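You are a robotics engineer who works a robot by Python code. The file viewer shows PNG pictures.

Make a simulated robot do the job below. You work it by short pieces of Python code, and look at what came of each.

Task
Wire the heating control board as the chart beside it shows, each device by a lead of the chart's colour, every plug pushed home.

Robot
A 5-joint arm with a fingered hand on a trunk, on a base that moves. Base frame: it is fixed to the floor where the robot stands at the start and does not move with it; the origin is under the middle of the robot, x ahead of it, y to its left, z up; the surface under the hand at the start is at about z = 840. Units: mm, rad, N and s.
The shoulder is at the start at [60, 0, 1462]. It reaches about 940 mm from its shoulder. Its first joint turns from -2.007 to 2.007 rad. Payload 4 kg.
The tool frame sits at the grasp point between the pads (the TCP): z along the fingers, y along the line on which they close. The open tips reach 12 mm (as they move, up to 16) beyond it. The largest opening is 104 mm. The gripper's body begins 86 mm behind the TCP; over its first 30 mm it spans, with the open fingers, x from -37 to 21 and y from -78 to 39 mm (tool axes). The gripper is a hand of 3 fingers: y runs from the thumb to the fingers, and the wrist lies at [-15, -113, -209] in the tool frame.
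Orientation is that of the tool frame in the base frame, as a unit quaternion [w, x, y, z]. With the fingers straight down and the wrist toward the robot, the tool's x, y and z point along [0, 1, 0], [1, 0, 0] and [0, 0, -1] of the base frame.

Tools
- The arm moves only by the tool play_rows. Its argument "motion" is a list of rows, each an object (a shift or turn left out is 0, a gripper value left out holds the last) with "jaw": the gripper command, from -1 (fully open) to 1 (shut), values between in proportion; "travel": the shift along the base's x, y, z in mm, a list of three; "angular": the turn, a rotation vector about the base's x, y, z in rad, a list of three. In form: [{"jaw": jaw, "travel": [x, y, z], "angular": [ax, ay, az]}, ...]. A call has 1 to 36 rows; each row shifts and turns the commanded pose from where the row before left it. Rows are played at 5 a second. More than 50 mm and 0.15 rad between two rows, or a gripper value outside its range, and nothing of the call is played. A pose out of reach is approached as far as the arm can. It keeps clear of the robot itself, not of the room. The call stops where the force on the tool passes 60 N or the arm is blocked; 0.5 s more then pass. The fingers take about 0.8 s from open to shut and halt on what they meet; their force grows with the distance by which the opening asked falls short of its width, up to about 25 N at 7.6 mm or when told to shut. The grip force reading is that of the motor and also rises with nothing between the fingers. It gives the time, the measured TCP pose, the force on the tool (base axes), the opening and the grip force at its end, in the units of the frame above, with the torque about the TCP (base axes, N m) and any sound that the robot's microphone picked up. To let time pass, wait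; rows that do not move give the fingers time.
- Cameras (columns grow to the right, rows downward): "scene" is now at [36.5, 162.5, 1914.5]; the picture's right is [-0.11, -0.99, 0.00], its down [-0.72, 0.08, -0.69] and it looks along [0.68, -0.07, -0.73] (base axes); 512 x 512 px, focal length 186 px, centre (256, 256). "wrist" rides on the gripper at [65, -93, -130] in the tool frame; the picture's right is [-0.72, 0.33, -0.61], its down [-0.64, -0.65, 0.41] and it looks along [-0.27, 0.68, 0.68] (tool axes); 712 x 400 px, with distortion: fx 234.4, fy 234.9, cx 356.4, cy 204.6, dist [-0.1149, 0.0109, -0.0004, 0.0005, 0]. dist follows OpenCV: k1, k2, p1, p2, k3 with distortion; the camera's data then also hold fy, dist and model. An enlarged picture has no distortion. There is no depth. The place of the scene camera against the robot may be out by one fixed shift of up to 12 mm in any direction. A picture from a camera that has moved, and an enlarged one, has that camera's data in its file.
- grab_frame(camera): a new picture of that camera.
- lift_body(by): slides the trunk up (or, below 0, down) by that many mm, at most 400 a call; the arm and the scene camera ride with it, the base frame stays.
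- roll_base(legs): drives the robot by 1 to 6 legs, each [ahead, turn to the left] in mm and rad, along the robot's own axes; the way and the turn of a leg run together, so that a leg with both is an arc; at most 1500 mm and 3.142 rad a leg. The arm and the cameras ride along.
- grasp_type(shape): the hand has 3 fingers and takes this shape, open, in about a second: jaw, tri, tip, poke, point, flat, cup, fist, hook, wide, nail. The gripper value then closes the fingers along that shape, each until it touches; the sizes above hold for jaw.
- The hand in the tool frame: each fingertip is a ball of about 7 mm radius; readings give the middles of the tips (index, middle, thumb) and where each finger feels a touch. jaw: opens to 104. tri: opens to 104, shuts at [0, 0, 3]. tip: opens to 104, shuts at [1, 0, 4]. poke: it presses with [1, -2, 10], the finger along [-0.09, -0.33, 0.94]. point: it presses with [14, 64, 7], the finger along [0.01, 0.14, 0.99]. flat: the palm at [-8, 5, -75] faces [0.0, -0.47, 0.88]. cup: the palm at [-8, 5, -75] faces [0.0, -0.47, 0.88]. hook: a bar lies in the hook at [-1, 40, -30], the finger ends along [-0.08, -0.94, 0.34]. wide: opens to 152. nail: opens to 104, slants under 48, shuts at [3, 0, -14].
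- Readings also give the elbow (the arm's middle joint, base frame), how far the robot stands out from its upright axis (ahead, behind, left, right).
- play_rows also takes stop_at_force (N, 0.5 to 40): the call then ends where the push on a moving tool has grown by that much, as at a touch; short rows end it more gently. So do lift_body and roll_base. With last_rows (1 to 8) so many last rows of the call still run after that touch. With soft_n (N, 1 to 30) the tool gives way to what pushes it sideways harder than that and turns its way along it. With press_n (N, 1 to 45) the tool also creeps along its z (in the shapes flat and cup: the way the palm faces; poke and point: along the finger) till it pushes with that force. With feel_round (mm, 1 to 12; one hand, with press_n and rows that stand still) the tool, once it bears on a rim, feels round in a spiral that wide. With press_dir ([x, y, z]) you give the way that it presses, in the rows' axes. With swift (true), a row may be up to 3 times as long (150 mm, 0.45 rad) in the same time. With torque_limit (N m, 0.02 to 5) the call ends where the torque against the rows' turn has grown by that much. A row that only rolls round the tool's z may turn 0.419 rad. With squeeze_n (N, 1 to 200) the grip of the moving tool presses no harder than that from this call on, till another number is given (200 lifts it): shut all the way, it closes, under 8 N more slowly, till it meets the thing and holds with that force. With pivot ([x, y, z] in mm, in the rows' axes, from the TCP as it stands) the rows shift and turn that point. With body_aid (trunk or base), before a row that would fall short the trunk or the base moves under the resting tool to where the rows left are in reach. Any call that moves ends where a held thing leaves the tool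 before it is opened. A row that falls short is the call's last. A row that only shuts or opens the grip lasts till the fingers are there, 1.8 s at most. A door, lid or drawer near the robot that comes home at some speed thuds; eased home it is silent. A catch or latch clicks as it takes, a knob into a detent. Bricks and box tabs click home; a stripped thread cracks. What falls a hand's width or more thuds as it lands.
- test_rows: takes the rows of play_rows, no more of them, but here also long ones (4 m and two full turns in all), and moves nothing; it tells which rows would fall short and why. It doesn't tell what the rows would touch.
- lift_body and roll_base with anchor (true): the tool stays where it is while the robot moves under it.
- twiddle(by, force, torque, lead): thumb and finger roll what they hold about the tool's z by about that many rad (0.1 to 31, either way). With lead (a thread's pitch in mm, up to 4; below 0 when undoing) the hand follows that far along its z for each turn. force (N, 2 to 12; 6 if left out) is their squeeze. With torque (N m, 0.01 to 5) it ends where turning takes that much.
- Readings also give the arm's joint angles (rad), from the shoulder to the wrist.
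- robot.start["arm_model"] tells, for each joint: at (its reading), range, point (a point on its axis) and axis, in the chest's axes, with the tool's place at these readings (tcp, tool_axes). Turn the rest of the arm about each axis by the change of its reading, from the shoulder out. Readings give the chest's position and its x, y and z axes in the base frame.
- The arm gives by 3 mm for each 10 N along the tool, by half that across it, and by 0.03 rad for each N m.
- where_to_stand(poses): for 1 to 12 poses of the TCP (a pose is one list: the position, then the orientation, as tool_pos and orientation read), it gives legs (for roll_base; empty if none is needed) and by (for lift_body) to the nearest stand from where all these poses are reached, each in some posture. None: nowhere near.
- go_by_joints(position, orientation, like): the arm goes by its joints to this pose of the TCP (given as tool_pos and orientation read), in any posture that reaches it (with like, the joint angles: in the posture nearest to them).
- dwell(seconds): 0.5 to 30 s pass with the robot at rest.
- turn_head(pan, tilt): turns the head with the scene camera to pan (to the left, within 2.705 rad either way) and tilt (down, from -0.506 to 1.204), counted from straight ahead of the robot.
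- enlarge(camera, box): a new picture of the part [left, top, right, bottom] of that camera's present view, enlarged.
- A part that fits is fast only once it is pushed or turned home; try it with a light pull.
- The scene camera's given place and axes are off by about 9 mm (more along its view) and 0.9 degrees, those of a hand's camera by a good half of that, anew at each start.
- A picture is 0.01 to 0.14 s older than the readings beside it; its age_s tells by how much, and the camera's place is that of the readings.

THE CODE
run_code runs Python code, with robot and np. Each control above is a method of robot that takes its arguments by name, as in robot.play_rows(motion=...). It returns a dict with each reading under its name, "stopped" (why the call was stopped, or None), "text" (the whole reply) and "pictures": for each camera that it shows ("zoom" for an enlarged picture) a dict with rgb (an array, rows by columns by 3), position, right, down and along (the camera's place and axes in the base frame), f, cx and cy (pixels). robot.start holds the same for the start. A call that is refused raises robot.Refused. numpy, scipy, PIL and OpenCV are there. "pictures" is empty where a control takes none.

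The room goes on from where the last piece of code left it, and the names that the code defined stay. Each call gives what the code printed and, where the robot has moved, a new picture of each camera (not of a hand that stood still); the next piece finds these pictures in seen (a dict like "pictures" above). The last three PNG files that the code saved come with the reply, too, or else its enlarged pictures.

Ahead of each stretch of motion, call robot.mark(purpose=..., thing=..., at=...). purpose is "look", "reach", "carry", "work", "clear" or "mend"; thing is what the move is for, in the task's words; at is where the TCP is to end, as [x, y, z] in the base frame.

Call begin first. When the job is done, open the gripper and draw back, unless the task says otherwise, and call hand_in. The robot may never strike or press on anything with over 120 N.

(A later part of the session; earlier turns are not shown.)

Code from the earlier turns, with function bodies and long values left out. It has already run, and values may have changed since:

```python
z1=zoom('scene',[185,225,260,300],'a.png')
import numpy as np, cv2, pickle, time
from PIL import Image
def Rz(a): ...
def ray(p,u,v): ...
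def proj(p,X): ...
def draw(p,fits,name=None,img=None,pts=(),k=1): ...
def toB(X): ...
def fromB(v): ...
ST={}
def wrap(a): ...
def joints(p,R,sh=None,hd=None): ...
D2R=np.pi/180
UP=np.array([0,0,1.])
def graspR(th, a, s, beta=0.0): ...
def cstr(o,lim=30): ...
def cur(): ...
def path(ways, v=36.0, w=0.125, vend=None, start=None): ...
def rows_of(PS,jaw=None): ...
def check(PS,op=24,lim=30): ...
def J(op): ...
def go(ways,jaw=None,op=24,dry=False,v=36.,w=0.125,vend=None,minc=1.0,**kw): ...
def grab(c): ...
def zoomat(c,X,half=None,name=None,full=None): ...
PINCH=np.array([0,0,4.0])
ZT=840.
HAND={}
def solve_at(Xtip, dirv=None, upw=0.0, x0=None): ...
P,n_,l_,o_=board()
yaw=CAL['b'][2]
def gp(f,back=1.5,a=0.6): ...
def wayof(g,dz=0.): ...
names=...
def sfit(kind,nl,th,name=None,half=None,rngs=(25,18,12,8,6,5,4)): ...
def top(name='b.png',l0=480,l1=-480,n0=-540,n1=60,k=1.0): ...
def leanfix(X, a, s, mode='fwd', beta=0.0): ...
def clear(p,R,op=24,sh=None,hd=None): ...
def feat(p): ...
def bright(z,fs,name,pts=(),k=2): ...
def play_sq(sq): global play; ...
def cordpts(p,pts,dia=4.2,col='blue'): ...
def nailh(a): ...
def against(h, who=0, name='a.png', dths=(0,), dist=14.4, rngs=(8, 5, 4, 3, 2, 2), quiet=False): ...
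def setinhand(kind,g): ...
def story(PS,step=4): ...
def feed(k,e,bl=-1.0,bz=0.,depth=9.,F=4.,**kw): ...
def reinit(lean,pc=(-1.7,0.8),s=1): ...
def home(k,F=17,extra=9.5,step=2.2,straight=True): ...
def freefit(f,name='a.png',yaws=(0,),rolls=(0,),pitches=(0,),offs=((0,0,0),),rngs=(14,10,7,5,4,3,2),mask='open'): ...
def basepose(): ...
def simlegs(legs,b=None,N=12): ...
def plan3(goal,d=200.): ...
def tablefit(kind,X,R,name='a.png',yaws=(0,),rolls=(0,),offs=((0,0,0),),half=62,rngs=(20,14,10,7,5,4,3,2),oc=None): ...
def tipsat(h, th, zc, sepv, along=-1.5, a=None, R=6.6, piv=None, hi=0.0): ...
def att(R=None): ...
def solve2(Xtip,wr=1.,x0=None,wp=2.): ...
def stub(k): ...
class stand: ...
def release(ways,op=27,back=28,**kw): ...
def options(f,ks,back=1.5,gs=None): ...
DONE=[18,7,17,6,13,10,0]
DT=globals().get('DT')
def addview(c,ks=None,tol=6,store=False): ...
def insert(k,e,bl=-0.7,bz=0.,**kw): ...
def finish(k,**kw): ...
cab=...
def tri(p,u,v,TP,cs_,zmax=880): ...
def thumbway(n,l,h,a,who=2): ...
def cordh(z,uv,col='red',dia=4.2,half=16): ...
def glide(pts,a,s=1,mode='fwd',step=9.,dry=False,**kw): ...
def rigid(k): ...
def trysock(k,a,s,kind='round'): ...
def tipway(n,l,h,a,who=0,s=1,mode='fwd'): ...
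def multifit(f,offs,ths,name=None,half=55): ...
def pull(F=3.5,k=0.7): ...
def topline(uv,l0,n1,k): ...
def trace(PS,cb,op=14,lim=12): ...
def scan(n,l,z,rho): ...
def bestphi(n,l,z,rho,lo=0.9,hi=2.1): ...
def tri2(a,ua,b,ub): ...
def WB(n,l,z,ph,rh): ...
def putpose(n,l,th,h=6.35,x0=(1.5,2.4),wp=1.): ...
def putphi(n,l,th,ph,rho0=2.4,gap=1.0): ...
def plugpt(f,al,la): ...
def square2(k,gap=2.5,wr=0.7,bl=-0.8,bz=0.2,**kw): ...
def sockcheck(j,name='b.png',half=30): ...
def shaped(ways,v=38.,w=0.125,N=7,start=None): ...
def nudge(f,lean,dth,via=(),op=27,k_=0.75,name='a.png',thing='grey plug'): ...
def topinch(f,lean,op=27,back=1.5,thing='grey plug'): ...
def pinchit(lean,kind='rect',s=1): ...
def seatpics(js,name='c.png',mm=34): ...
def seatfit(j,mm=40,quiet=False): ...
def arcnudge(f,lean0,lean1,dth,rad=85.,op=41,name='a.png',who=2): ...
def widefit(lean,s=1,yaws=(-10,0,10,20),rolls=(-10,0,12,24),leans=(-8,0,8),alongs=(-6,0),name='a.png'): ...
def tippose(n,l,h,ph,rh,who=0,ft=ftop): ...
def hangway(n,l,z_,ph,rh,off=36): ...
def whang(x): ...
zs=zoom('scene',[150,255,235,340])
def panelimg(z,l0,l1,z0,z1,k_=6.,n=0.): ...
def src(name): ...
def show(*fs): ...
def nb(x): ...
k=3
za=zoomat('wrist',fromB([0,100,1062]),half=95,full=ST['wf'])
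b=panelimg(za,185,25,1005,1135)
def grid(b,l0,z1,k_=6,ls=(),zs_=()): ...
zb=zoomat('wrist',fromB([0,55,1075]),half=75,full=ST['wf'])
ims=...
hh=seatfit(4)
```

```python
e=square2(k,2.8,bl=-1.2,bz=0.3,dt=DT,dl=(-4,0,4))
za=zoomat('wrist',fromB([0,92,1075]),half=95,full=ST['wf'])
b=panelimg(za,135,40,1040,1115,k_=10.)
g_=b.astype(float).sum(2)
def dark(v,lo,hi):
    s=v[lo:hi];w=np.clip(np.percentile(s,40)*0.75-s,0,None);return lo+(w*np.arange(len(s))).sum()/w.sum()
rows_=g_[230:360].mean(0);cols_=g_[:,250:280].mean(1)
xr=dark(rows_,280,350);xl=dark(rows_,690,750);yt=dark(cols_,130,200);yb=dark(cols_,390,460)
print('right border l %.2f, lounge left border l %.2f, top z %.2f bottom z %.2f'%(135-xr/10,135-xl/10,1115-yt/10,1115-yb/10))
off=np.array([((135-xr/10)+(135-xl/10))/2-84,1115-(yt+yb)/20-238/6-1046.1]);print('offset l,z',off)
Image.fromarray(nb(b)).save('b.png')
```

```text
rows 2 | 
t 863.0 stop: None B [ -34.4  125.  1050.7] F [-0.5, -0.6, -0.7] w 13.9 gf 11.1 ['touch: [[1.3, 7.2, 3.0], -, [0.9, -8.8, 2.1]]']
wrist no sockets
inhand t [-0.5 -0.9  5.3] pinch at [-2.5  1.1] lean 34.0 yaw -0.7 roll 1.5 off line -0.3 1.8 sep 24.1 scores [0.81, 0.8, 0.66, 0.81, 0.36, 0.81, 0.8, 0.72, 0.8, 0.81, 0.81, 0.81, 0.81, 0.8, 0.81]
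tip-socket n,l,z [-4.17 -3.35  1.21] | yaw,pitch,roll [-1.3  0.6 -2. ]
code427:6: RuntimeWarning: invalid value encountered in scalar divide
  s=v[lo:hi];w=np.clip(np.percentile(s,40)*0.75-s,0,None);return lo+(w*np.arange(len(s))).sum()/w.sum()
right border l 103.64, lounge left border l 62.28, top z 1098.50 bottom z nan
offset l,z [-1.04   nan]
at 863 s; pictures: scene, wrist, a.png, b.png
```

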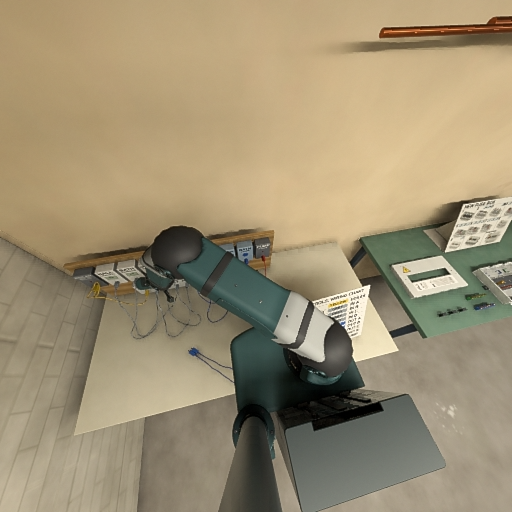

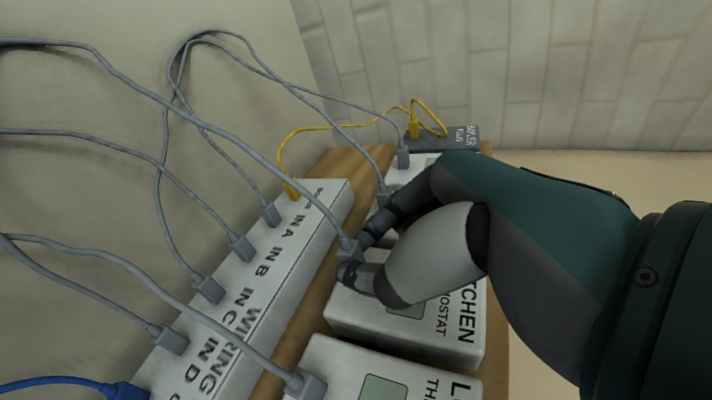

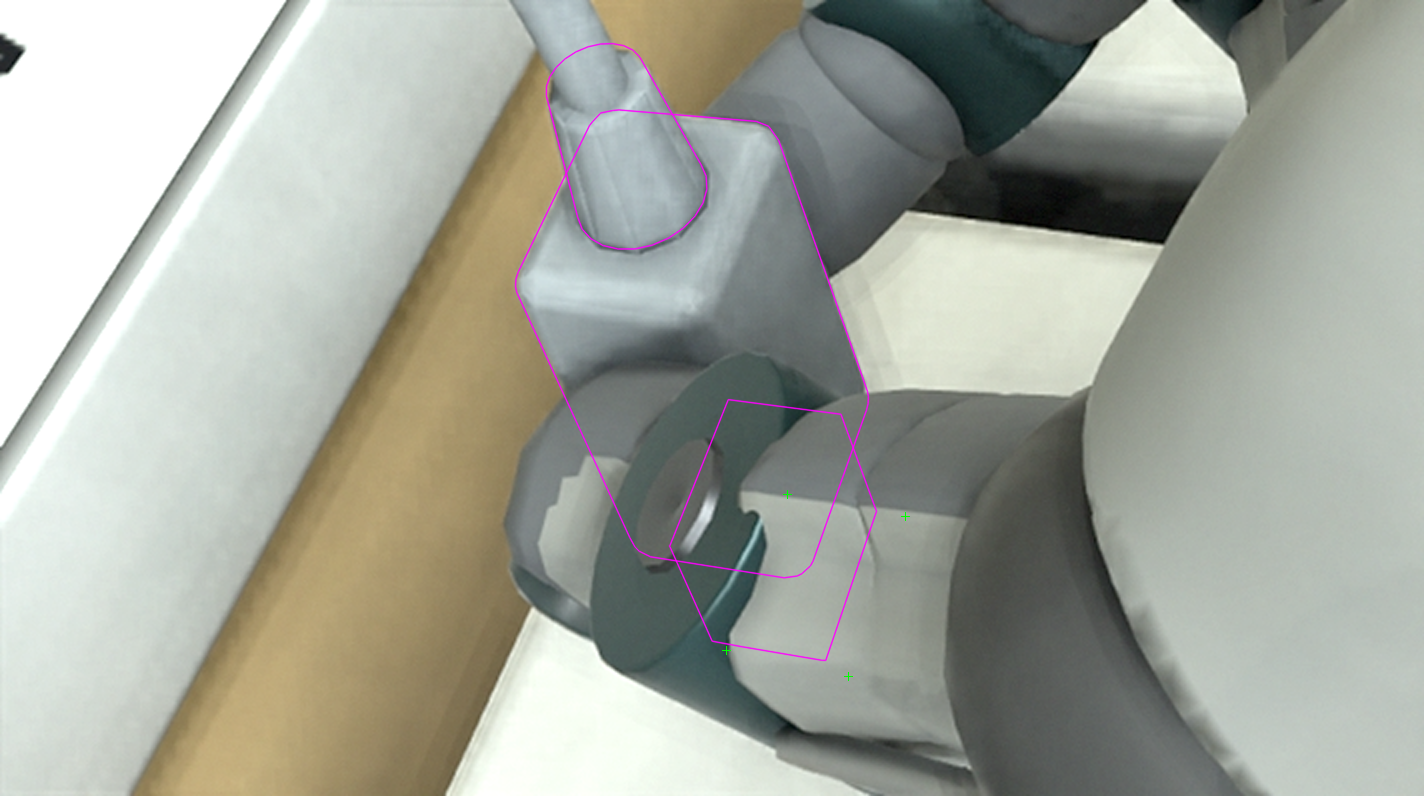

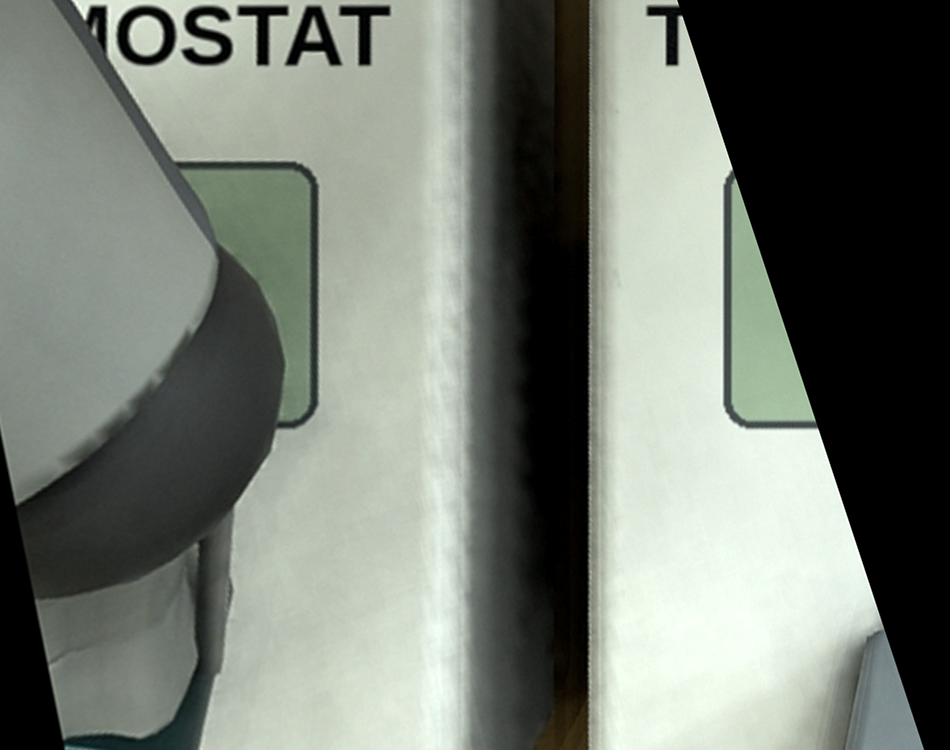

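```python
e=insert(k,e,bl=-1.8,bz=0.1,dt=DT)
```

```text
t 865.1 stop: stopped in row 6: the force on the tool changed by as much as was asked; the commanded pose now lies on the row's line, as far along as the tool got B [ -25.1  127.4 1050.4] F [-2.2, -0.8, 0.4] w 12.9 gf 19.9 ['touch: [[0.9, 5.9, 2.5], -, [0.0, -8.8, 3.9]]']
wrist no sockets
inhand t [-1.  -1.   5.8] pinch at [-2.5  1.8] lean 30.5 yaw -3.5 roll 2.3 off line -7.1 0.5 sep 24.0 scores [0.77, 0.74, 0.78, 0.77, 0.78]
tip-socket n,l,z [ 6.22 -2.13  2.33] | yaw,pitch,roll [-4.6  4.  -2.6]
t 866.9 stop: None B [ -15.9  127.3 1050.4] F [-13.2, 1.1, -1.2] w 14.1 gf 25.3 ['touch: [[1.4, 7.5, 3.5], -, [0.7, -8.4, 1.7]]', 'heard: snap']
wrist no sockets
inhand t [ 1.4 -1.   4. ] pinch at [-0.6  1.9] lean 33.4 yaw -1.4 roll 1.4 off line -0.4 -2.7 sep 24.4 scores [0.66, 0.3, 0.67, 0.64, 0.24]
tip-socket n,l,z [12.84 -2.    1.1 ] | yaw,pitch,roll [-3.5  0.9 -2.2]
t 867.8 stop: None B [ -17.6  125.3 1050.7] F [6.2, 1.3, -3.3] w 13.4 gf 25.3 ['mean force: [5.21, 1.84, -3.24]', 'touch: [[1.2, 6.9, 3.0], -, [-1.4, -7.5, 1.5]]']
wrist no sockets
inhand t [-1.  -0.5  5.4] pinch at [-1.9  2. ] lean 34.2 yaw 0.7 roll 1.8 off line -3.6 -1.7 sep 24.8 scores [0.58, 0.71, 0.34, 0.71, 0.16]
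tip-socket n,l,z [13.53 -1.39  1.08] | yaw,pitch,roll [-1.1  0.4 -2. ]
SNAPPED
at 868 s; pictures: scene, wrist, a.png
```

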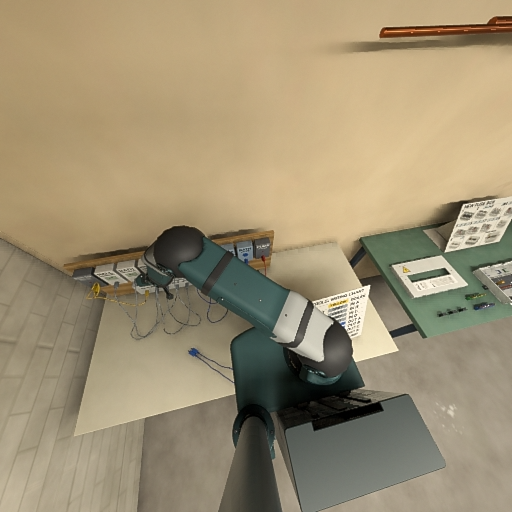

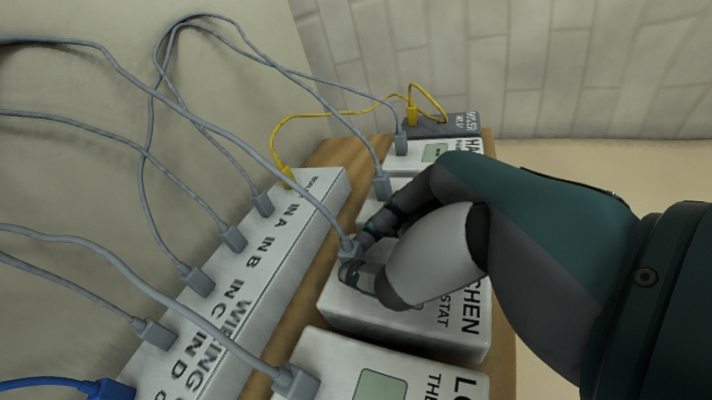

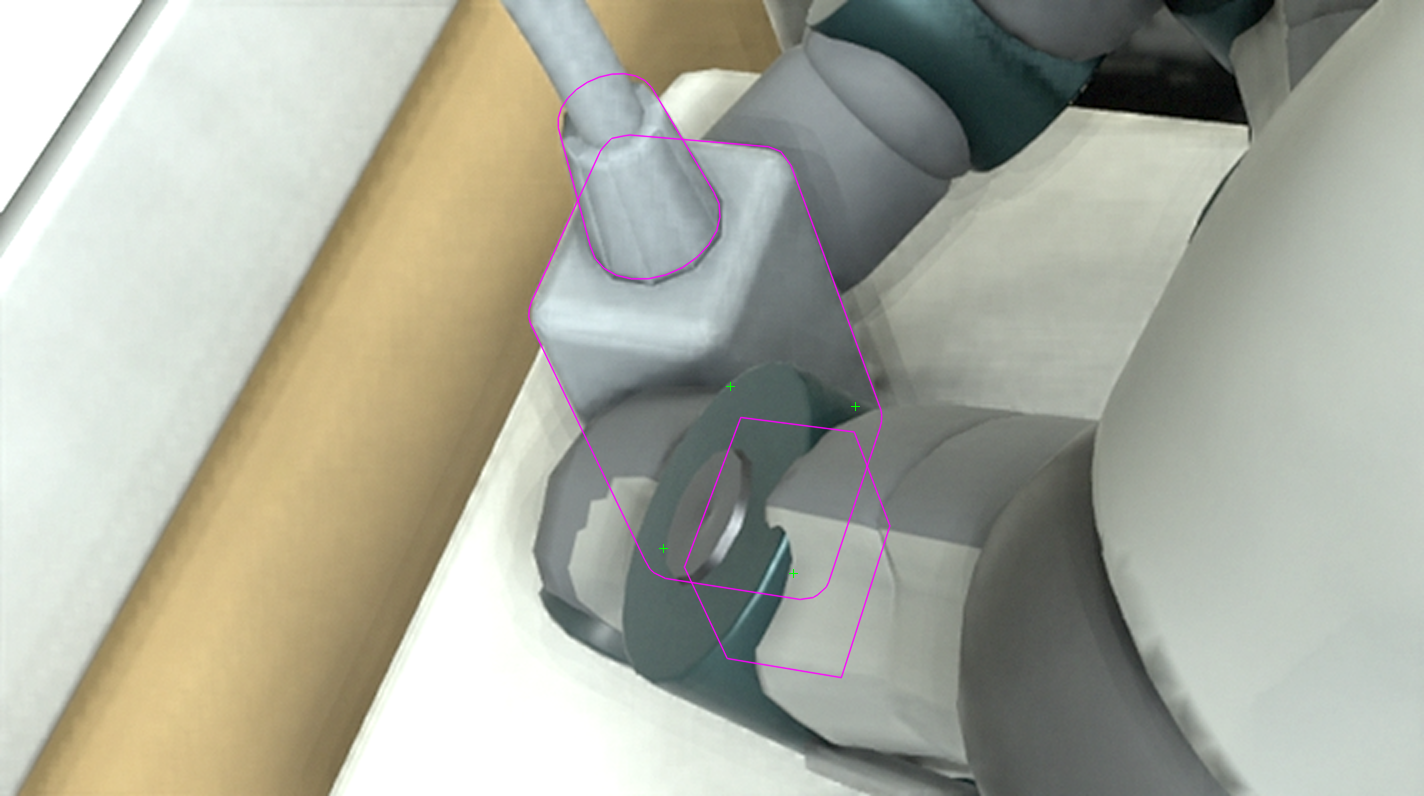

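```python
DONE.append(3)
im=top('b.png',l0=300,l1=-300,n0=-540,n1=20,k=1.8)
b3a=sfit('round',(-319,14),50);b3b=sfit('round',(-328,29),52)
draw(b3a['z'],[b3a,b3b],'a.png')
for a in (25,30,35,40,45,50,55):
    g=leanfix(gp(b3a,2),a*D2R,1);print(a,'want %.1f'%np.degrees(wrap(g['th']-yaw)),np.round([g['phi'],g['rho']],2),'D %.0f'%g['D'],cstr(clear(g['p'],g['R'],27),30))
for k_ in (16,5):
    for a in (25,30,35,40,45,50,55): trysock(k_,a,1)
```

```text
round [-320.9   12.9] heading 51.0 good 0.86
round [-328.9   26.8] heading 50.1 good 0.85
25 want 12.4 [ 0.81 -0.66] D 437 tips 3 tip; table 18 idx; trunk 17 fore
30 want 17.2 [ 0.76 -0.76] D 436 tips 3 tip; table 17 idx; trunk 10 fore
35 want 21.4 [ 0.71 -0.86] D 436 tips 3 tip; table 16 idx; trunk 1 fore
40 want 25.1 [ 0.66 -0.95] D 438 tips 3 tip; table 15 idx; trunk -7 fore
45 want 28.1 [ 0.6  -1.03] D 442 tips 3 tip; table 13 idx; trunk -11 fore
50 want 30.7 [ 0.54 -1.1 ] D 447 tips 3 tip; table 12 idx; trunk -11 fore
55 want 32.9 [ 0.48 -1.17] D 454 tips 3 tip; table 10 idx; trunk -18 fore
OUT B L 25 [ 1.13 -1.12] roll -23 wc 9 mid rigid {'HALL VALVE': (15, 'palm'), 'OUT A': (4, 'idx')} soft {}
OUT B L 30 [ 1.04 -1.16] roll -21 wc 9 tip rigid {'HALL VALVE': (14, 'palm'), 'OUT A': (5, 'idx')} soft {}
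OUT B L 35 [ 0.94 -1.19] roll -18 wc 9 tip rigid {'HALL VALVE': (16, 'hand'), 'OUT A': (5, 'idx')} soft {'HALL VALVE': (6, 'palm')}
OUT B L 40 [ 0.85 -1.22] roll -16 wc 9 tip rigid {'HALL VALVE': (20, 'hand'), 'OUT A': (6, 'idx')} soft {'HALL VALVE': (0, 'palm')}
OUT B L 45 [ 0.76 -1.25] roll -13 wc 9 tip rigid {'OUT C': (22, 'thb'), 'OUT A': (6, 'idx')} soft {'HALL VALVE': (-4, 'palm')}
OUT B L 50 [ 0.67 -1.28] roll -11 wc 9 tip rigid {'OUT C': (19, 'thb'), 'OUT A': (7, 'idx')} soft {'HALL VALVE': (-6, 'palm')}
OUT B L 55 [ 0.57 -1.3 ] roll -8 wc 9 tip rigid {'OUT C': (17, 'thb'), 'OUT A': (8, 'idx')} soft {'HALL VALVE': (-9, 'thb')}
LOUNGE VALVE L 25 [ 1.11 -1.08] roll -22 dev 9 mid rigid {} soft {}
LOUNGE VALVE L 30 [ 1.01 -1.11] roll -19 dev 9 tip rigid {} soft {}
LOUNGE VALVE L 35 [ 0.92 -1.14] roll -16 dev 9 tip rigid {} soft {}
LOUNGE VALVE L 40 [ 0.82 -1.16] roll -13 dev 9 tip rigid {} soft {}
LOUNGE VALVE L 45 [ 0.72 -1.19] roll -10 dev 9 tip rigid {} soft {}
LOUNGE VALVE L 50 [ 0.62 -1.21] roll -7 dev 9 tip rigid {} soft {}
LOUNGE VALVE L 55 [ 0.51 -1.22] roll -3 dev 9 tip rigid {} soft {}
at 868 s; pictures: b.png, a.png
```

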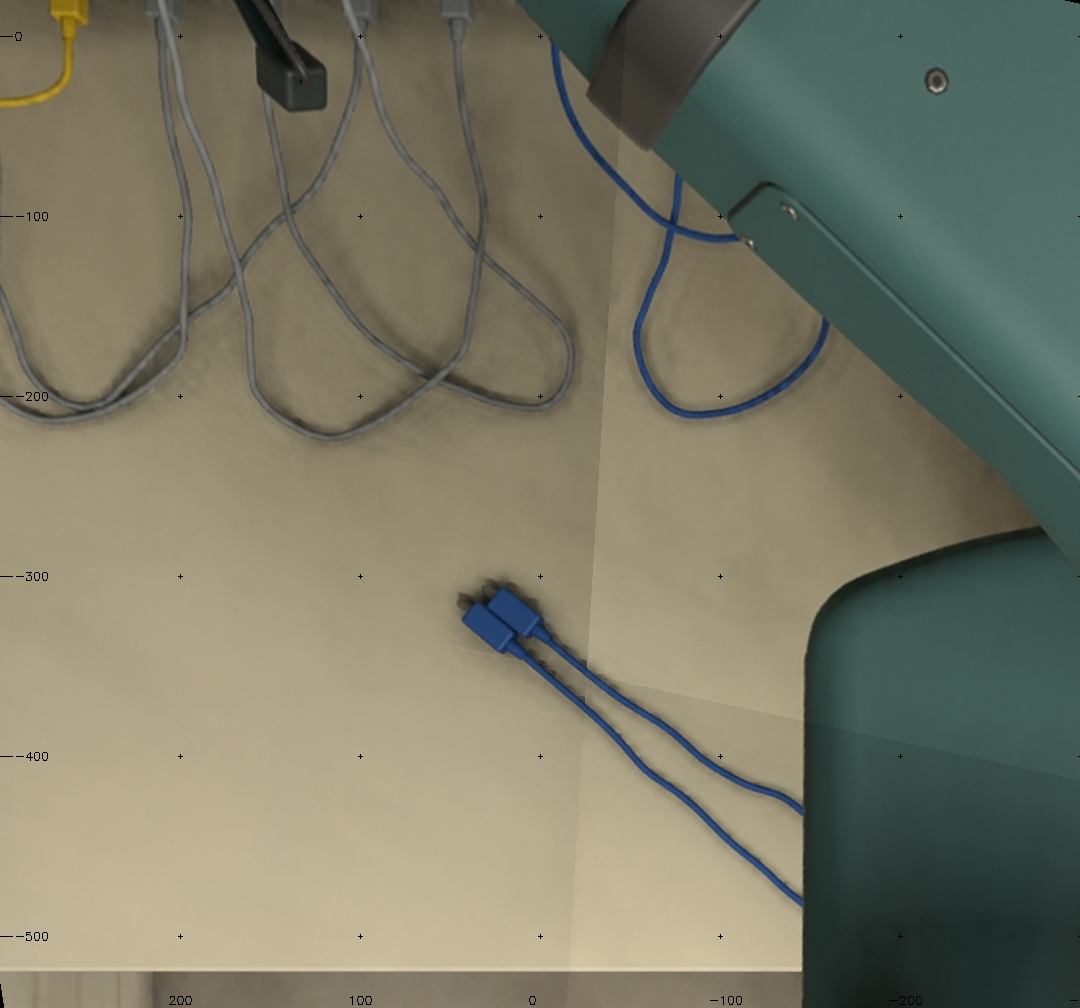

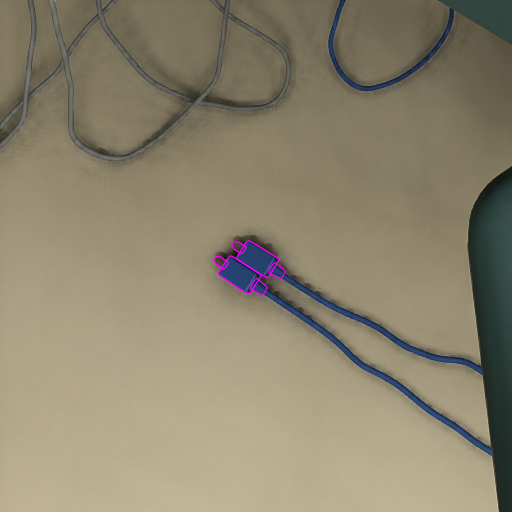

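```python
sh0=ST['sh'].copy()
try:
  for dz in (0,50,90,130):
    ST['sh']=sh0+[0,0,dz];print('--- trunk +',dz)
    for nl in ((-322,14),(-295,-10),(-300,20)):
        s=''
        for a in (30,35,40,45):
            g=leanfix(fromB([nl[0],nl[1],ZT+10.5]),a*D2R,1);c_=clear(g['p'],g['R'],27);s+=' | %d: want %.0f trunk %.0f D %.0f m %.2f'%(a,np.degrees(wrap(g['th']-yaw)),c_['trunk'][0],g['D'],g['m'])
        print(nl,s)
    H0=dict(HAND)
    for k_ in (16,5):
      s=''
      for a in (30,35,40,45):
        M=graspR(0,a*D2R,1).T;HAND.update(kind='round',M=M,t=PINCH+M@np.array([1.0,0,-1.5]));HAND['tip']=HAND['t']+M[:,0]*23.6
        x,R=solve_at(P[k_]+n_*9,x0=np.r_[P[k_]-n_*20,0.9,-1.5]);q,m,el,D=joints(x[:3],R);s+=' | %d: D %.0f m %.2f trunk %.0f'%(a,D,m,clear(x[:3],R,14)['trunk'][0])
      print(names[k_],s)
    HAND.clear();HAND.update(H0)
finally: ST['sh']=sh0
```

```text
--- trunk + 0
(-322, 14)  | 30: want 17 trunk 12 D 438 m 0.56 | 35: want 22 trunk 4 D 438 m 0.57 | 40: want 25 trunk -4 D 440 m 0.57 | 45: want 28 trunk -9 D 443 m 0.58
(-295, -10)  | 30: want 13 trunk -4 D 430 m 0.53 | 35: want 17 trunk -13 D 430 m 0.54 | 40: want 21 trunk -21 D 432 m 0.54 | 45: want 24 trunk -23 D 436 m 0.56
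(-300, 20)  | 30: want 15 trunk 19 D 446 m 0.60 | 35: want 19 trunk 11 D 446 m 0.60 | 40: want 23 trunk 3 D 447 m 0.60 | 45: want 26 trunk -3 D 450 m 0.61
OUT B  | 30: D 505 m 0.83 trunk 163 | 35: D 492 m 0.77 trunk 154 | 40: D 482 m 0.73 trunk 146 | 45: D 475 m 0.71 trunk 138
LOUNGE VALVE  | 30: D 472 m 0.70 trunk 189 | 35: D 455 m 0.63 trunk 175 | 40: D 440 m 0.57 trunk 160 | 45: D 427 m 0.53 trunk 145
--- trunk + 50
(-322, 14)  | 30: want 17 trunk 19 D 477 m 0.66 | 35: want 22 trunk 12 D 479 m 0.65 | 40: want 25 trunk 5 D 481 m 0.64 | 45: want 28 trunk 0 D 486 m 0.64
(-295, -10)  | 30: want 13 trunk 5 D 470 m 0.69 | 35: want 17 trunk -3 D 472 m 0.69 | 40: want 21 trunk -10 D 475 m 0.70 | 45: want 24 trunk -13 D 479 m 0.64
(-300, 20)  | 30: want 15 trunk 25 D 485 m 0.71 | 35: want 19 trunk 17 D 486 m 0.70 | 40: want 23 trunk 10 D 488 m 0.69 | 45: want 26 trunk 5 D 492 m 0.68
OUT B  | 30: D 531 m 0.94 trunk 154 | 35: D 520 m 0.89 trunk 148 | 40: D 512 m 0.86 trunk 141 | 45: D 507 m 0.83 trunk 135
LOUNGE VALVE  | 30: D 487 m 0.75 trunk 176 | 35: D 471 m 0.69 trunk 164 | 40: D 458 m 0.64 trunk 152 | 45: D 448 m 0.60 trunk 140
--- trunk + 90
(-322, 14)  | 30: want 17 trunk 22 D 511 m 0.66 | 35: want 22 trunk 17 D 512 m 0.65 | 40: want 25 trunk 10 D 516 m 0.64 | 45: want 28 trunk 4 D 521 m 0.64
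(-295, -10)  | 30: want 13 trunk 9 D 504 m 0.74 | 35: want 17 trunk 4 D 506 m 0.73 | 40: want 21 trunk -3 D 509 m 0.72 | 45: want 24 trunk -9 D 515 m 0.67
(-300, 20)  | 30: want 15 trunk 27 D 518 m 0.71 | 35: want 19 trunk 21 D 519 m 0.70 | 40: want 23 trunk 14 D 522 m 0.69 | 45: want 26 trunk 8 D 527 m 0.68
OUT B  | 30: D 554 m 1.04 trunk 147 | 35: D 544 m 1.00 trunk 142 | 40: D 537 m 0.97 trunk 136 | 45: D 534 m 0.95 trunk 131
LOUNGE VALVE  | 30: D 502 m 0.81 trunk 168 | 35: D 488 m 0.76 trunk 158 | 40: D 476 m 0.71 trunk 147 | 45: D 467 m 0.68 trunk 137
--- trunk + 130
(-322, 14)  | 30: want 17 trunk 21 D 545 m 0.66 | 35: want 22 trunk 17 D 547 m 0.65 | 40: want 25 trunk 12 D 551 m 0.64 | 45: want 28 trunk 4 D 556 m 0.64
(-295, -10)  | 30: want 13 trunk 9 D 538 m 0.74 | 35: want 17 trunk 5 D 541 m 0.73 | 40: want 21 trunk -0 D 545 m 0.72 | 45: want 24 trunk -8 D 551 m 0.72
(-300, 20)  | 30: want 15 trunk 25 D 551 m 0.71 | 35: want 19 trunk 20 D 554 m 0.70 | 40: want 23 trunk 14 D 557 m 0.69 | 45: want 26 trunk 7 D 562 m 0.68
OUT B  | 30: D 579 m 1.15 trunk 135 | 35: D 571 m 1.12 trunk 131 | 40: D 565 m 1.09 trunk 127 | 45: D 562 m 1.07 trunk 122
LOUNGE VALVE  | 30: D 520 m 0.89 trunk 160 | 35: D 507 m 0.83 trunk 151 | 40: D 497 m 0.79 trunk 142 | 45: D 490 m 0.76 trunk 134
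at 868 s; pictures: none, as the robot has not moved
```

```python
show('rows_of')
def testway(ws):
    PS=path(ws,v=48,w=0.14,vend=40);rows=rows_of(PS)
    if len(rows)>36: print('too many',len(rows));return
    r=robot.test_rows(motion=rows);return r['text']
for nl in ((-322,14),(-295,-10),(-290,-25)):
    for a in (30,40,50):
        g=leanfix(fromB([nl[0],nl[1],ZT+10.5]),a*D2R,1)
        t=testway([WB(-200,126,1060,0.7,-0.9),WB(-300,90,950,0.8,-0.8),wayof(g,30),wayof(g)])
        print(nl,a,'model %.0f'%clear(g['p'],g['R'],27)['trunk'][0],t[:260].replace('\n',' '))
```

```text
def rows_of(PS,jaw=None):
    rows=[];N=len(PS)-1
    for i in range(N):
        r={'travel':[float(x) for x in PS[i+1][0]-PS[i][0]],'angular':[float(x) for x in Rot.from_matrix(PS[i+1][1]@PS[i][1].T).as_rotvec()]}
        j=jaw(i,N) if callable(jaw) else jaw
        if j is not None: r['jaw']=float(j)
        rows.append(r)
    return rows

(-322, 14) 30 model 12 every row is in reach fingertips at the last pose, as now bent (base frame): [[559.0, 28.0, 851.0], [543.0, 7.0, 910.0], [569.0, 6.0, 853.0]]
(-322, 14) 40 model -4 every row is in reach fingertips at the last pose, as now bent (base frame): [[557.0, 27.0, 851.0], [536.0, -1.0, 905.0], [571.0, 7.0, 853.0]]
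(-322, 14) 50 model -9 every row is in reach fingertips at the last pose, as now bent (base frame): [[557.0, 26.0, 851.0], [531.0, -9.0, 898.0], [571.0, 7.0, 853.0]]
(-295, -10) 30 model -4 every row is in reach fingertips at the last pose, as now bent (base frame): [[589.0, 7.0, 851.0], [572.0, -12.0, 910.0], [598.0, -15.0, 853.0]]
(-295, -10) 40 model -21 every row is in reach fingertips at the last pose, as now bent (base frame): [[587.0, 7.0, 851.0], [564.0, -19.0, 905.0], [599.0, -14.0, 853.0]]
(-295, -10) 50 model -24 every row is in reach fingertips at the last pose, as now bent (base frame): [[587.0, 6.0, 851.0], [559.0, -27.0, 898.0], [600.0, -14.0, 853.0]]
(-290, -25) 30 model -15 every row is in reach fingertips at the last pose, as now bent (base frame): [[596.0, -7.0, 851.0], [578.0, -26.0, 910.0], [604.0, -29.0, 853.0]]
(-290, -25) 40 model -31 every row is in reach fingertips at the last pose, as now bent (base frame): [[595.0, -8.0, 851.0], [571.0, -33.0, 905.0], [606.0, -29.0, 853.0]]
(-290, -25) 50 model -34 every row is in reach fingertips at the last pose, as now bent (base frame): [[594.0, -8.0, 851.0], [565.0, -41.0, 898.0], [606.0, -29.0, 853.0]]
at 868 s; pictures: scene, wrist
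```

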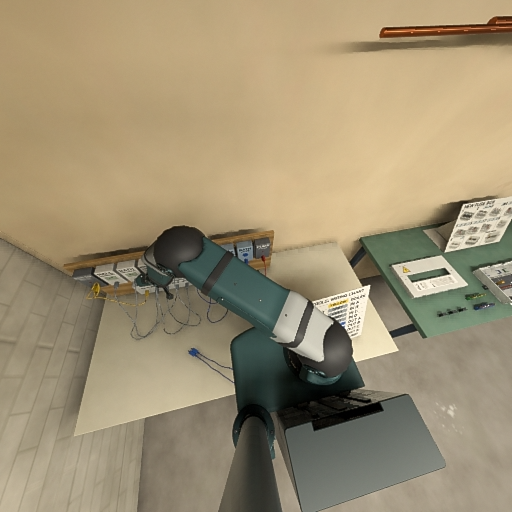

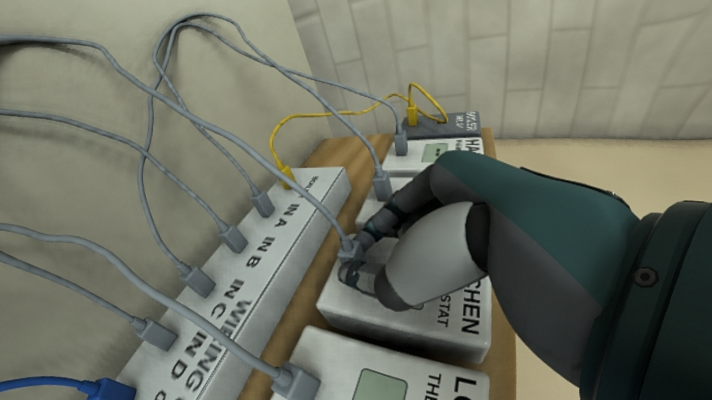

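```python
for nl in ((-290,-45),(-290,-65),(-290,-85),(-290,-110)):
    for a in (35,):
        g=leanfix(fromB([nl[0],nl[1],ZT+10.5]),a*D2R,1)
        t=testway([WB(-200,126,1060,0.7,-0.9),WB(-300,90,950,0.8,-0.8),wayof(g,30),wayof(g)])
        print(nl,a,'model %.0f'%clear(g['p'],g['R'],27)['trunk'][0],clear(g['p'],g['R'],27)['trunk'][1],t[:300].replace('\n',' '))
# trunk outline from the scene picture, taken at the height of its top face
full=grab('scene')
for u in [(231,345),(236,334),(250,328),(232,380),(235,405)]:
    o,d=ray(full,*u)
    for zz_h in (ST['sh'][2]-115,):
        X=o+d*(zz_h-o[2])/d[2];print(u,np.round((X-ST['sh'])@Rz(ST['hd'])+[60,0,0]))
```

```text
(-290, -45) 35 model -39 fore every row is in reach fingertips at the last pose, as now bent (base frame): [[598.0, -27.0, 851.0], [576.0, -49.0, 908.0], [607.0, -49.0, 853.0]]
(-290, -65) 35 model -48 fore every row is in reach fingertips at the last pose, as now bent (base frame): [[600.0, -47.0, 851.0], [578.0, -68.0, 908.0], [609.0, -69.0, 853.0]]
(-290, -85) 35 model -49 fore would fall short: row 12 (row 12: the arm would meet the robot's body; short by 23.0 mm and 0.035 rad; no clear posture reaches the last pose from here; with body_aid the robot looks for a place from which the rows are in reach) fingertips at the last pose, as now bent (base frame): [[602.0, -67.0, 
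(-290, -110) 35 model -51 fore would fall short: row 12, 13 (row 12: the arm would meet the robot's body; short by 11.0 mm and 0.017 rad; no clear posture reaches the last pose from here; with body_aid the robot looks for a place from which the rows are in reach) fingertips at the last pose, as now bent (base frame): [[606.0, -91
(231, 345) [ 116.  197. -115.]
(236, 334) [ 140.  180. -115.]
(250, 328) [ 148.  140. -115.]
(232, 380) [  38.  205. -115.]
(235, 405) [ -11.  205. -115.]
at 868 s; pictures: scene, wrist
```

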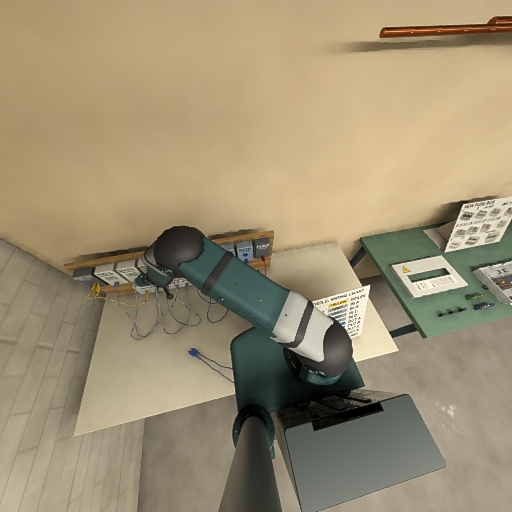

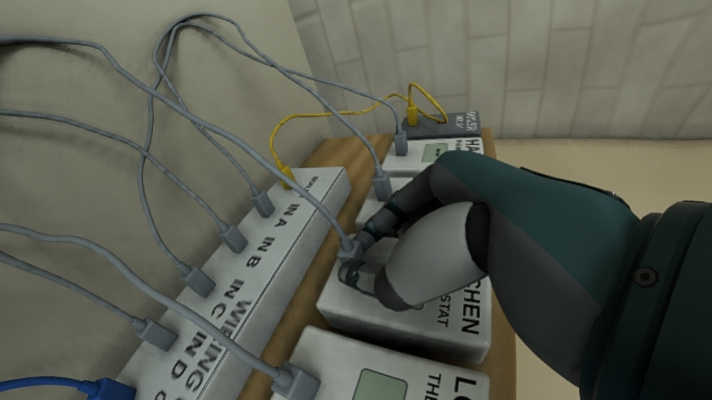

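```python
_clear1=clear
def clear(p,R,op=24,sh=None,hd=None):
    o=_clear1(p,R,op,sh,hd)
    if o['trunk'][1]=='fore': o['trunk']=(o['trunk'][0]+32,'fore')
    return o
def tipway2(n,l,h,a,ft):
    T=fromB([n,l,ZT+h]);X=T.copy()
    for _ in range(3):
        g=leanfix(X,a*D2R,1);X=X+T-(g['p']+g['R']@np.array(ft,float))
    return wayof(g)
hov=tipway2(*plugpt(b3a,34,2),38,27,[1.2,20.5,4])
c=cur();b=c.copy();b[:3]+=-ST['R'][:,2]*28;print(toB(b[:3]),toB(hov[:3]),hov[3:])
W=[WB(-105,122,1078,0.72,-0.86),WB(-205,105,1055,0.76,-0.82),WB(-275,55,960,0.8,-0.75),hov]
PS=path([b]+W);check(PS,27)
kc2=fromB(np.array([[-38,126,1046],[-75,127,1034],[-112,132,1000],[-140,140,950],[-165,150,890],[-195,158,843]],float))
lc2=fromB(np.array([[-38,42,1046],[-75,40,1032],[-105,33,1000],[-125,20,950],[-145,0,890],[-170,-15,843]],float))
trace(PS,kc2,27,12);print();trace(PS,lc2,27,12);print();trace(PS,cab,27,12)
```

```text
[ -33.13  126.36 1073.84] [-297.67   20.3   882.11] [ 0.79 -0.7 ]
rows 15 | dev 14 tip@1; trunk 20 wrist@15
at 868 s; pictures: none, as the robot has not moved
```

```python
robot.mark(purpose='clear',thing='let go of the plug in the kitchen thermostat and go to the last blue lead',at=[float(x) for x in hov[:3]])
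release(W,op=27,back=28)
ST['wf']=grab('wrist')
b3a=multifit(b3a,[(0,0),(0,3),(0,-3),(3,0),(-3,0)],[0,4,-4],half=55)
b3b=multifit(b3b,[(0,0),(0,3),(0,-3),(3,0),(-3,0)],[0,4,-4],half=55)
bright(b3a['z'],[b3a,b3b],'a.png')
print((b3b['X']-b3a['X'])@b3a['R'])
```

```text
rows 15 | dev 14 tip@1; trunk 20 wrist@15
t 873.4 stop: None B [-300.5   19.6  883. ] F [0.0, 0.5, 0.4] w 25.1 gf 0.1 []
   miss [-2.3 -0.9  1.6]
[-320.    14.6  846.4] heading 50.7 [0.91, 0.89, 0.88, 0.88, 0.88]
[-328.4   28.8  846.4] heading 49.7 [0.83, 0.83, 0.83, 0.83, 0.83]
[ 5.69 15.52  0.  ]
at 873 s; pictures: scene, wrist, a.png
```

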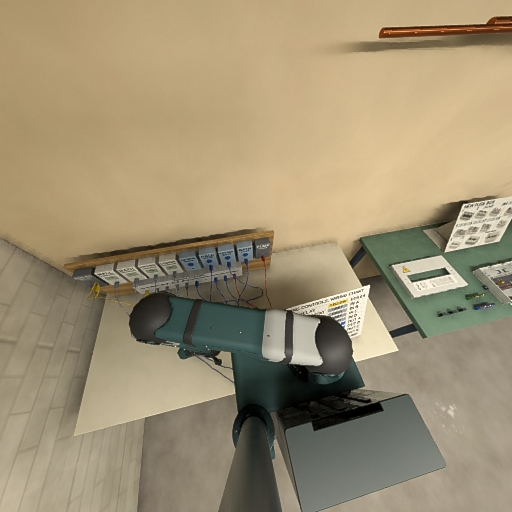

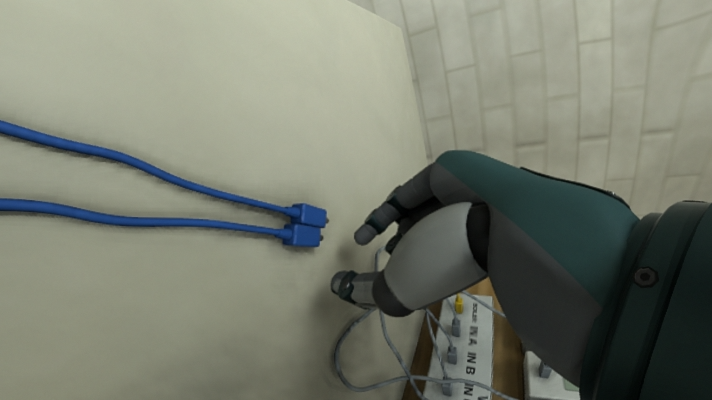

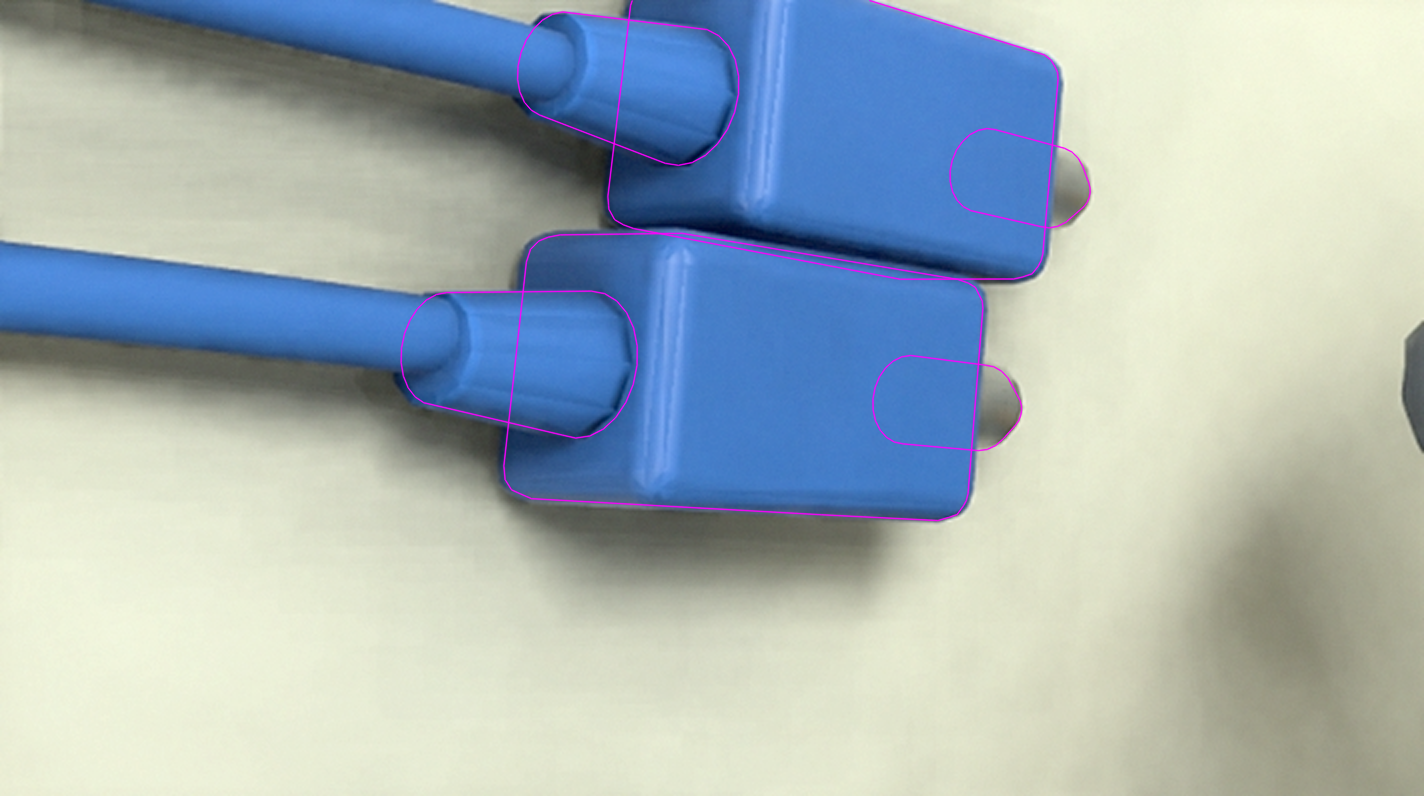

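```python
print(ST['r']['fingertips'])
fti=[1.3,44/2+6.4,3.3]
w0=tipway2(*plugpt(b3a,34.5,2.5),20,30,fti);w1=tipway2(*plugpt(b3a,34,3),10.5,30,fti)
robot.mark(purpose='reach',thing='blue plugs: part them with the index finger',at=[float(x) for x in w1[:3]])
go([w0,w1],jaw=J(44),op=44,v=12,vend=3)
ft=np.array(ST['r']['fingertips']);print(ft);FT=ST['p']+ft@ST['R'].T;print(np.round((FT-b3a['X'])@b3a['R'],1),FT[:,2]-ZT)
```

```text
[[-0.5, 20.0, 4.1], [-7.2, -4.1, -47.6], [-0.4, -22.1, 3.6]]
rows 5 | tips 3 tip@5; table 17 idx@5; trunk 17 wrist@2
t 874.6 stop: None B [-295.    14.9  853.8] F [-0.3, 0.0, 0.7] w 41.6 gf 0.0 []
   miss [ 0.1 -0.5 -0.3] [ 2.  5. -6.]
[[ -0.5  28.6   3.8]
 [ -7.2  -4.1 -47.6]
 [ -0.5 -30.3   2.6]]
[[ 35.3   1.6   4.4]
 [ -0.3 -12.4  52.3]
 [ -1.1 -44.7   5.3]] [10.79 58.62 11.62]
at 875 s; pictures: scene, wrist
```

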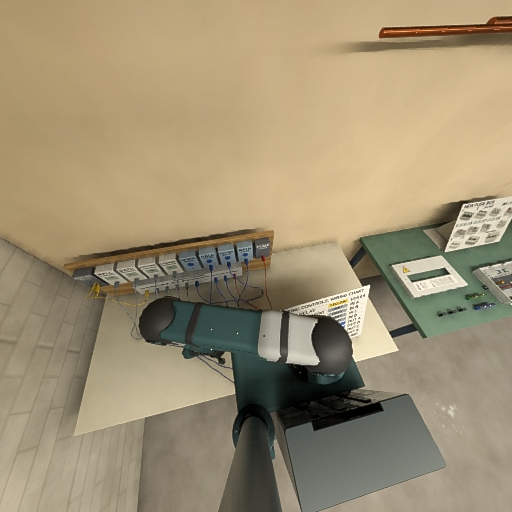

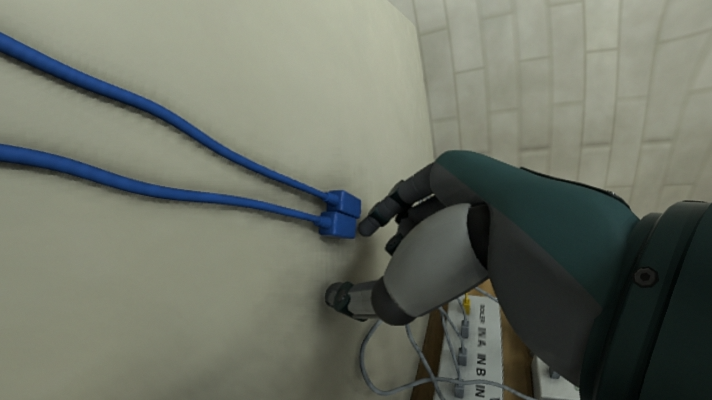

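```python
W=[tipway(*plugpt(b3a,31.5,5.5),9.8,30),tipway(*plugpt(b3a,29.5,14),9.6,30),tipway(*plugpt(b3a,26,26),9.6,31),tipway(*plugpt(b3a,19,23),10.2,32)]
go(W,op=44,v=7,vend=3);ST['wf']=grab('wrist')
ft=np.array(ST['r']['fingertips']);FT=ST['p']+ft@ST['R'].T;print(np.round((FT-b3a['X'])@b3a['R'],1),FT[:,2]-ZT)
ha=multifit(b3a,[(0,0),(0,3),(0,-3),(3,0),(-3,0)],[0,4,-4],half=70)
sd=np.cross(UP,b3b['R'][:,0]);hb=multifit(dict(kind='round',X=b3b['X']+sd*15,R=Rz(12*D2R)@b3b['R']),[(0,0),(0,4),(0,-4),(4,0),(-4,0)],[0,6,-6],half=70)
bright(ha['z'],[ha,hb],'a.png')
```

```text
rows 7 | tips 2 tip@4; table 16 idx@5
t 876.3 stop: None B [-319.1   16.6  851.6] F [-0.8, -0.2, 0.2] w 42.0 gf 0.0 ['touch: [-, -, [3.7, -34.0, 12.0]]']
   miss [-0.8  0.4 -1. ] [5. 5. 1.]
[[ 18.9  24.    3.1]
 [-16.9   7.5  50. ]
 [-13.1 -25.5   3.7]] [ 9.41 56.39 10.04]
[-319.7   13.9  846.4] heading 53.4 [0.92, 0.92, 0.92, 0.92, 0.92]
[-340.    33.9  846.4] heading 59.0 [0.44, 0.44, 0.4, 0.4, 0.39]
at 876 s; pictures: scene, wrist, a.png
```

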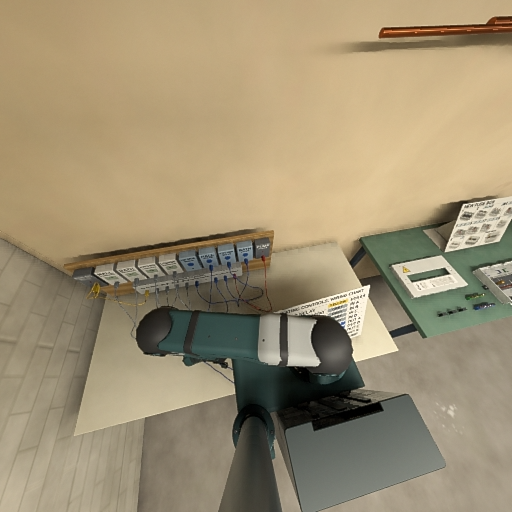

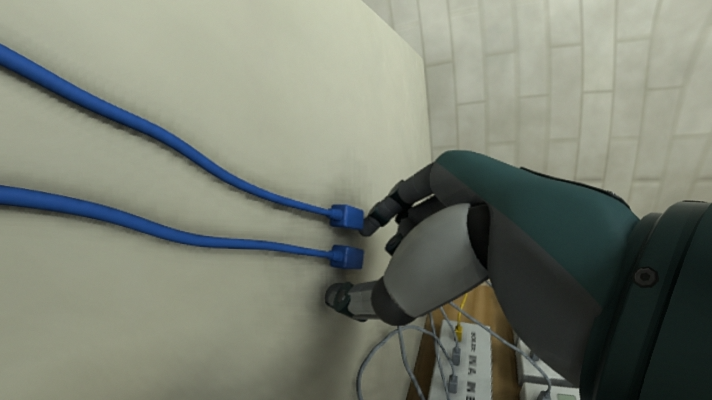

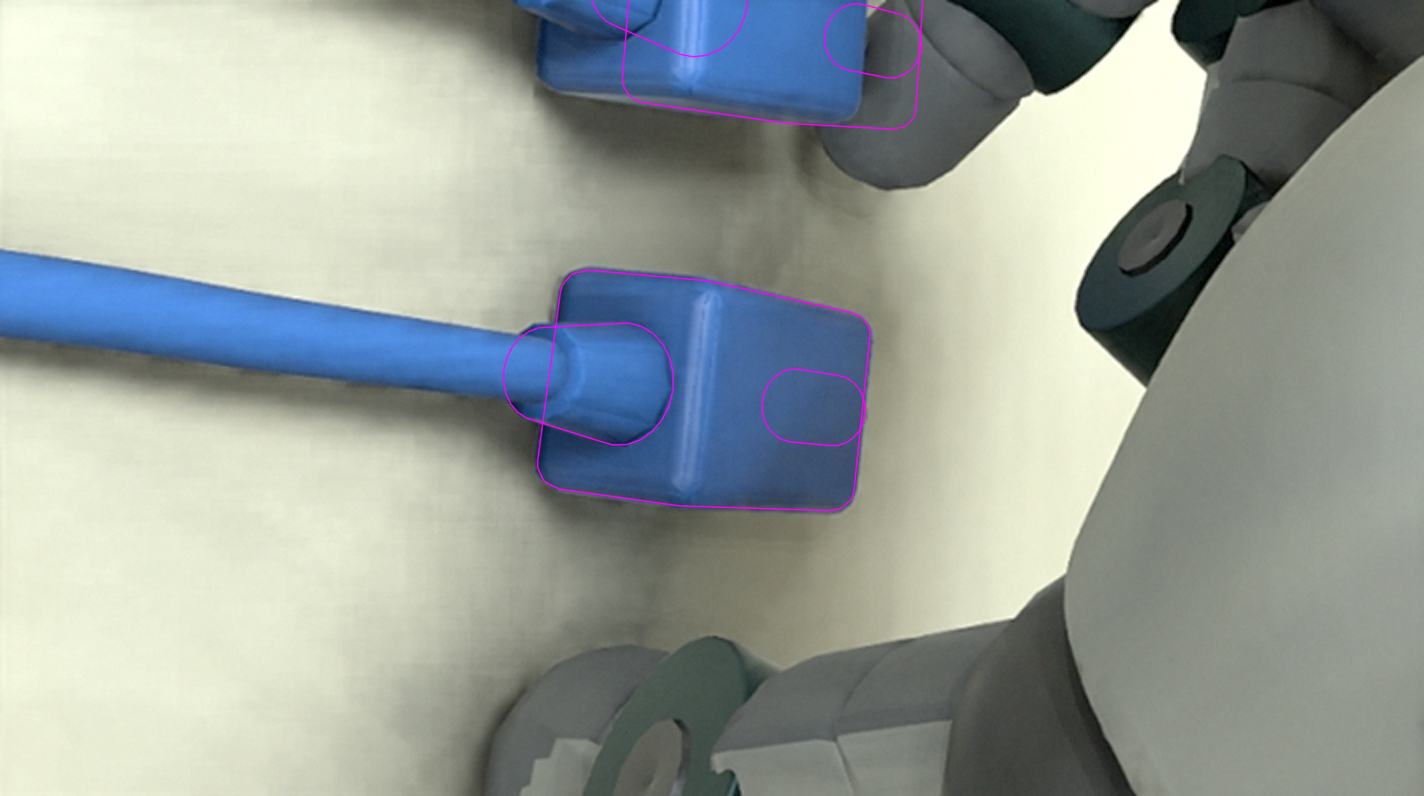

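```python
b3a=ha;f=b3a;piv=f['X']-f['R'][:,0]*72;T=fromB(list(plugpt(f,12.5,15))+[ZT+11.])
W=[tipway(*plugpt(f,14,17.5),11.3,33)]
for t in (0.05,0.35,0.68,1):
    B=toB(piv+Rz(-32*t*D2R)@(T-piv));W.append(tipway(B[0],B[1],11.5,33+5*t))
PS=path(W,v=8,vend=3);check(PS,44);print(robot.test_rows(motion=rows_of(PS))['text'][:120])
robot.mark(purpose='reach',thing='blue plug: turn its nose toward the pinch',at=[float(x) for x in W[-1][:3]])
go(W,op=44,v=8,vend=3);ST['wf']=grab('wrist');Q=Rz(-31*D2R)
h=multifit(dict(kind='round',X=piv+Q@(f['X']-piv),R=Q@f['R']),[(0,0),(0,3),(0,-3),(4,0),(-4,0)],[0,6,-6],name='a.png',half=60)
print('want',np.degrees(wrap(leanfix(gp(h),38*D2R,1)['th']-yaw)));h['s']=1
```

```text
rows 10 | tips 2 tip@1; table 16 idx@10; trunk 6 fore@10
every row is in reach
fingertips at the last pose, as now bent (base frame): [[601.0, 10.0, 851.0], [589.0, -30.0, 897.0
rows 10 | tips 2 tip@1; table 16 idx@10; trunk 6 fore@10
t 878.7 stop: None B [-284.8  -27.2  854.9] F [0.0, -0.7, 0.1] w 42.0 gf 0.0 []
   miss [0.5 0.4 0.5] [-0. -2.  5.]
[-293.1  -15.9  846.4] heading 29.0 [0.94, 0.94, 0.94, 0.94, 0.94]
want 18.616050950988132
at 879 s; pictures: scene, wrist, a.png
```

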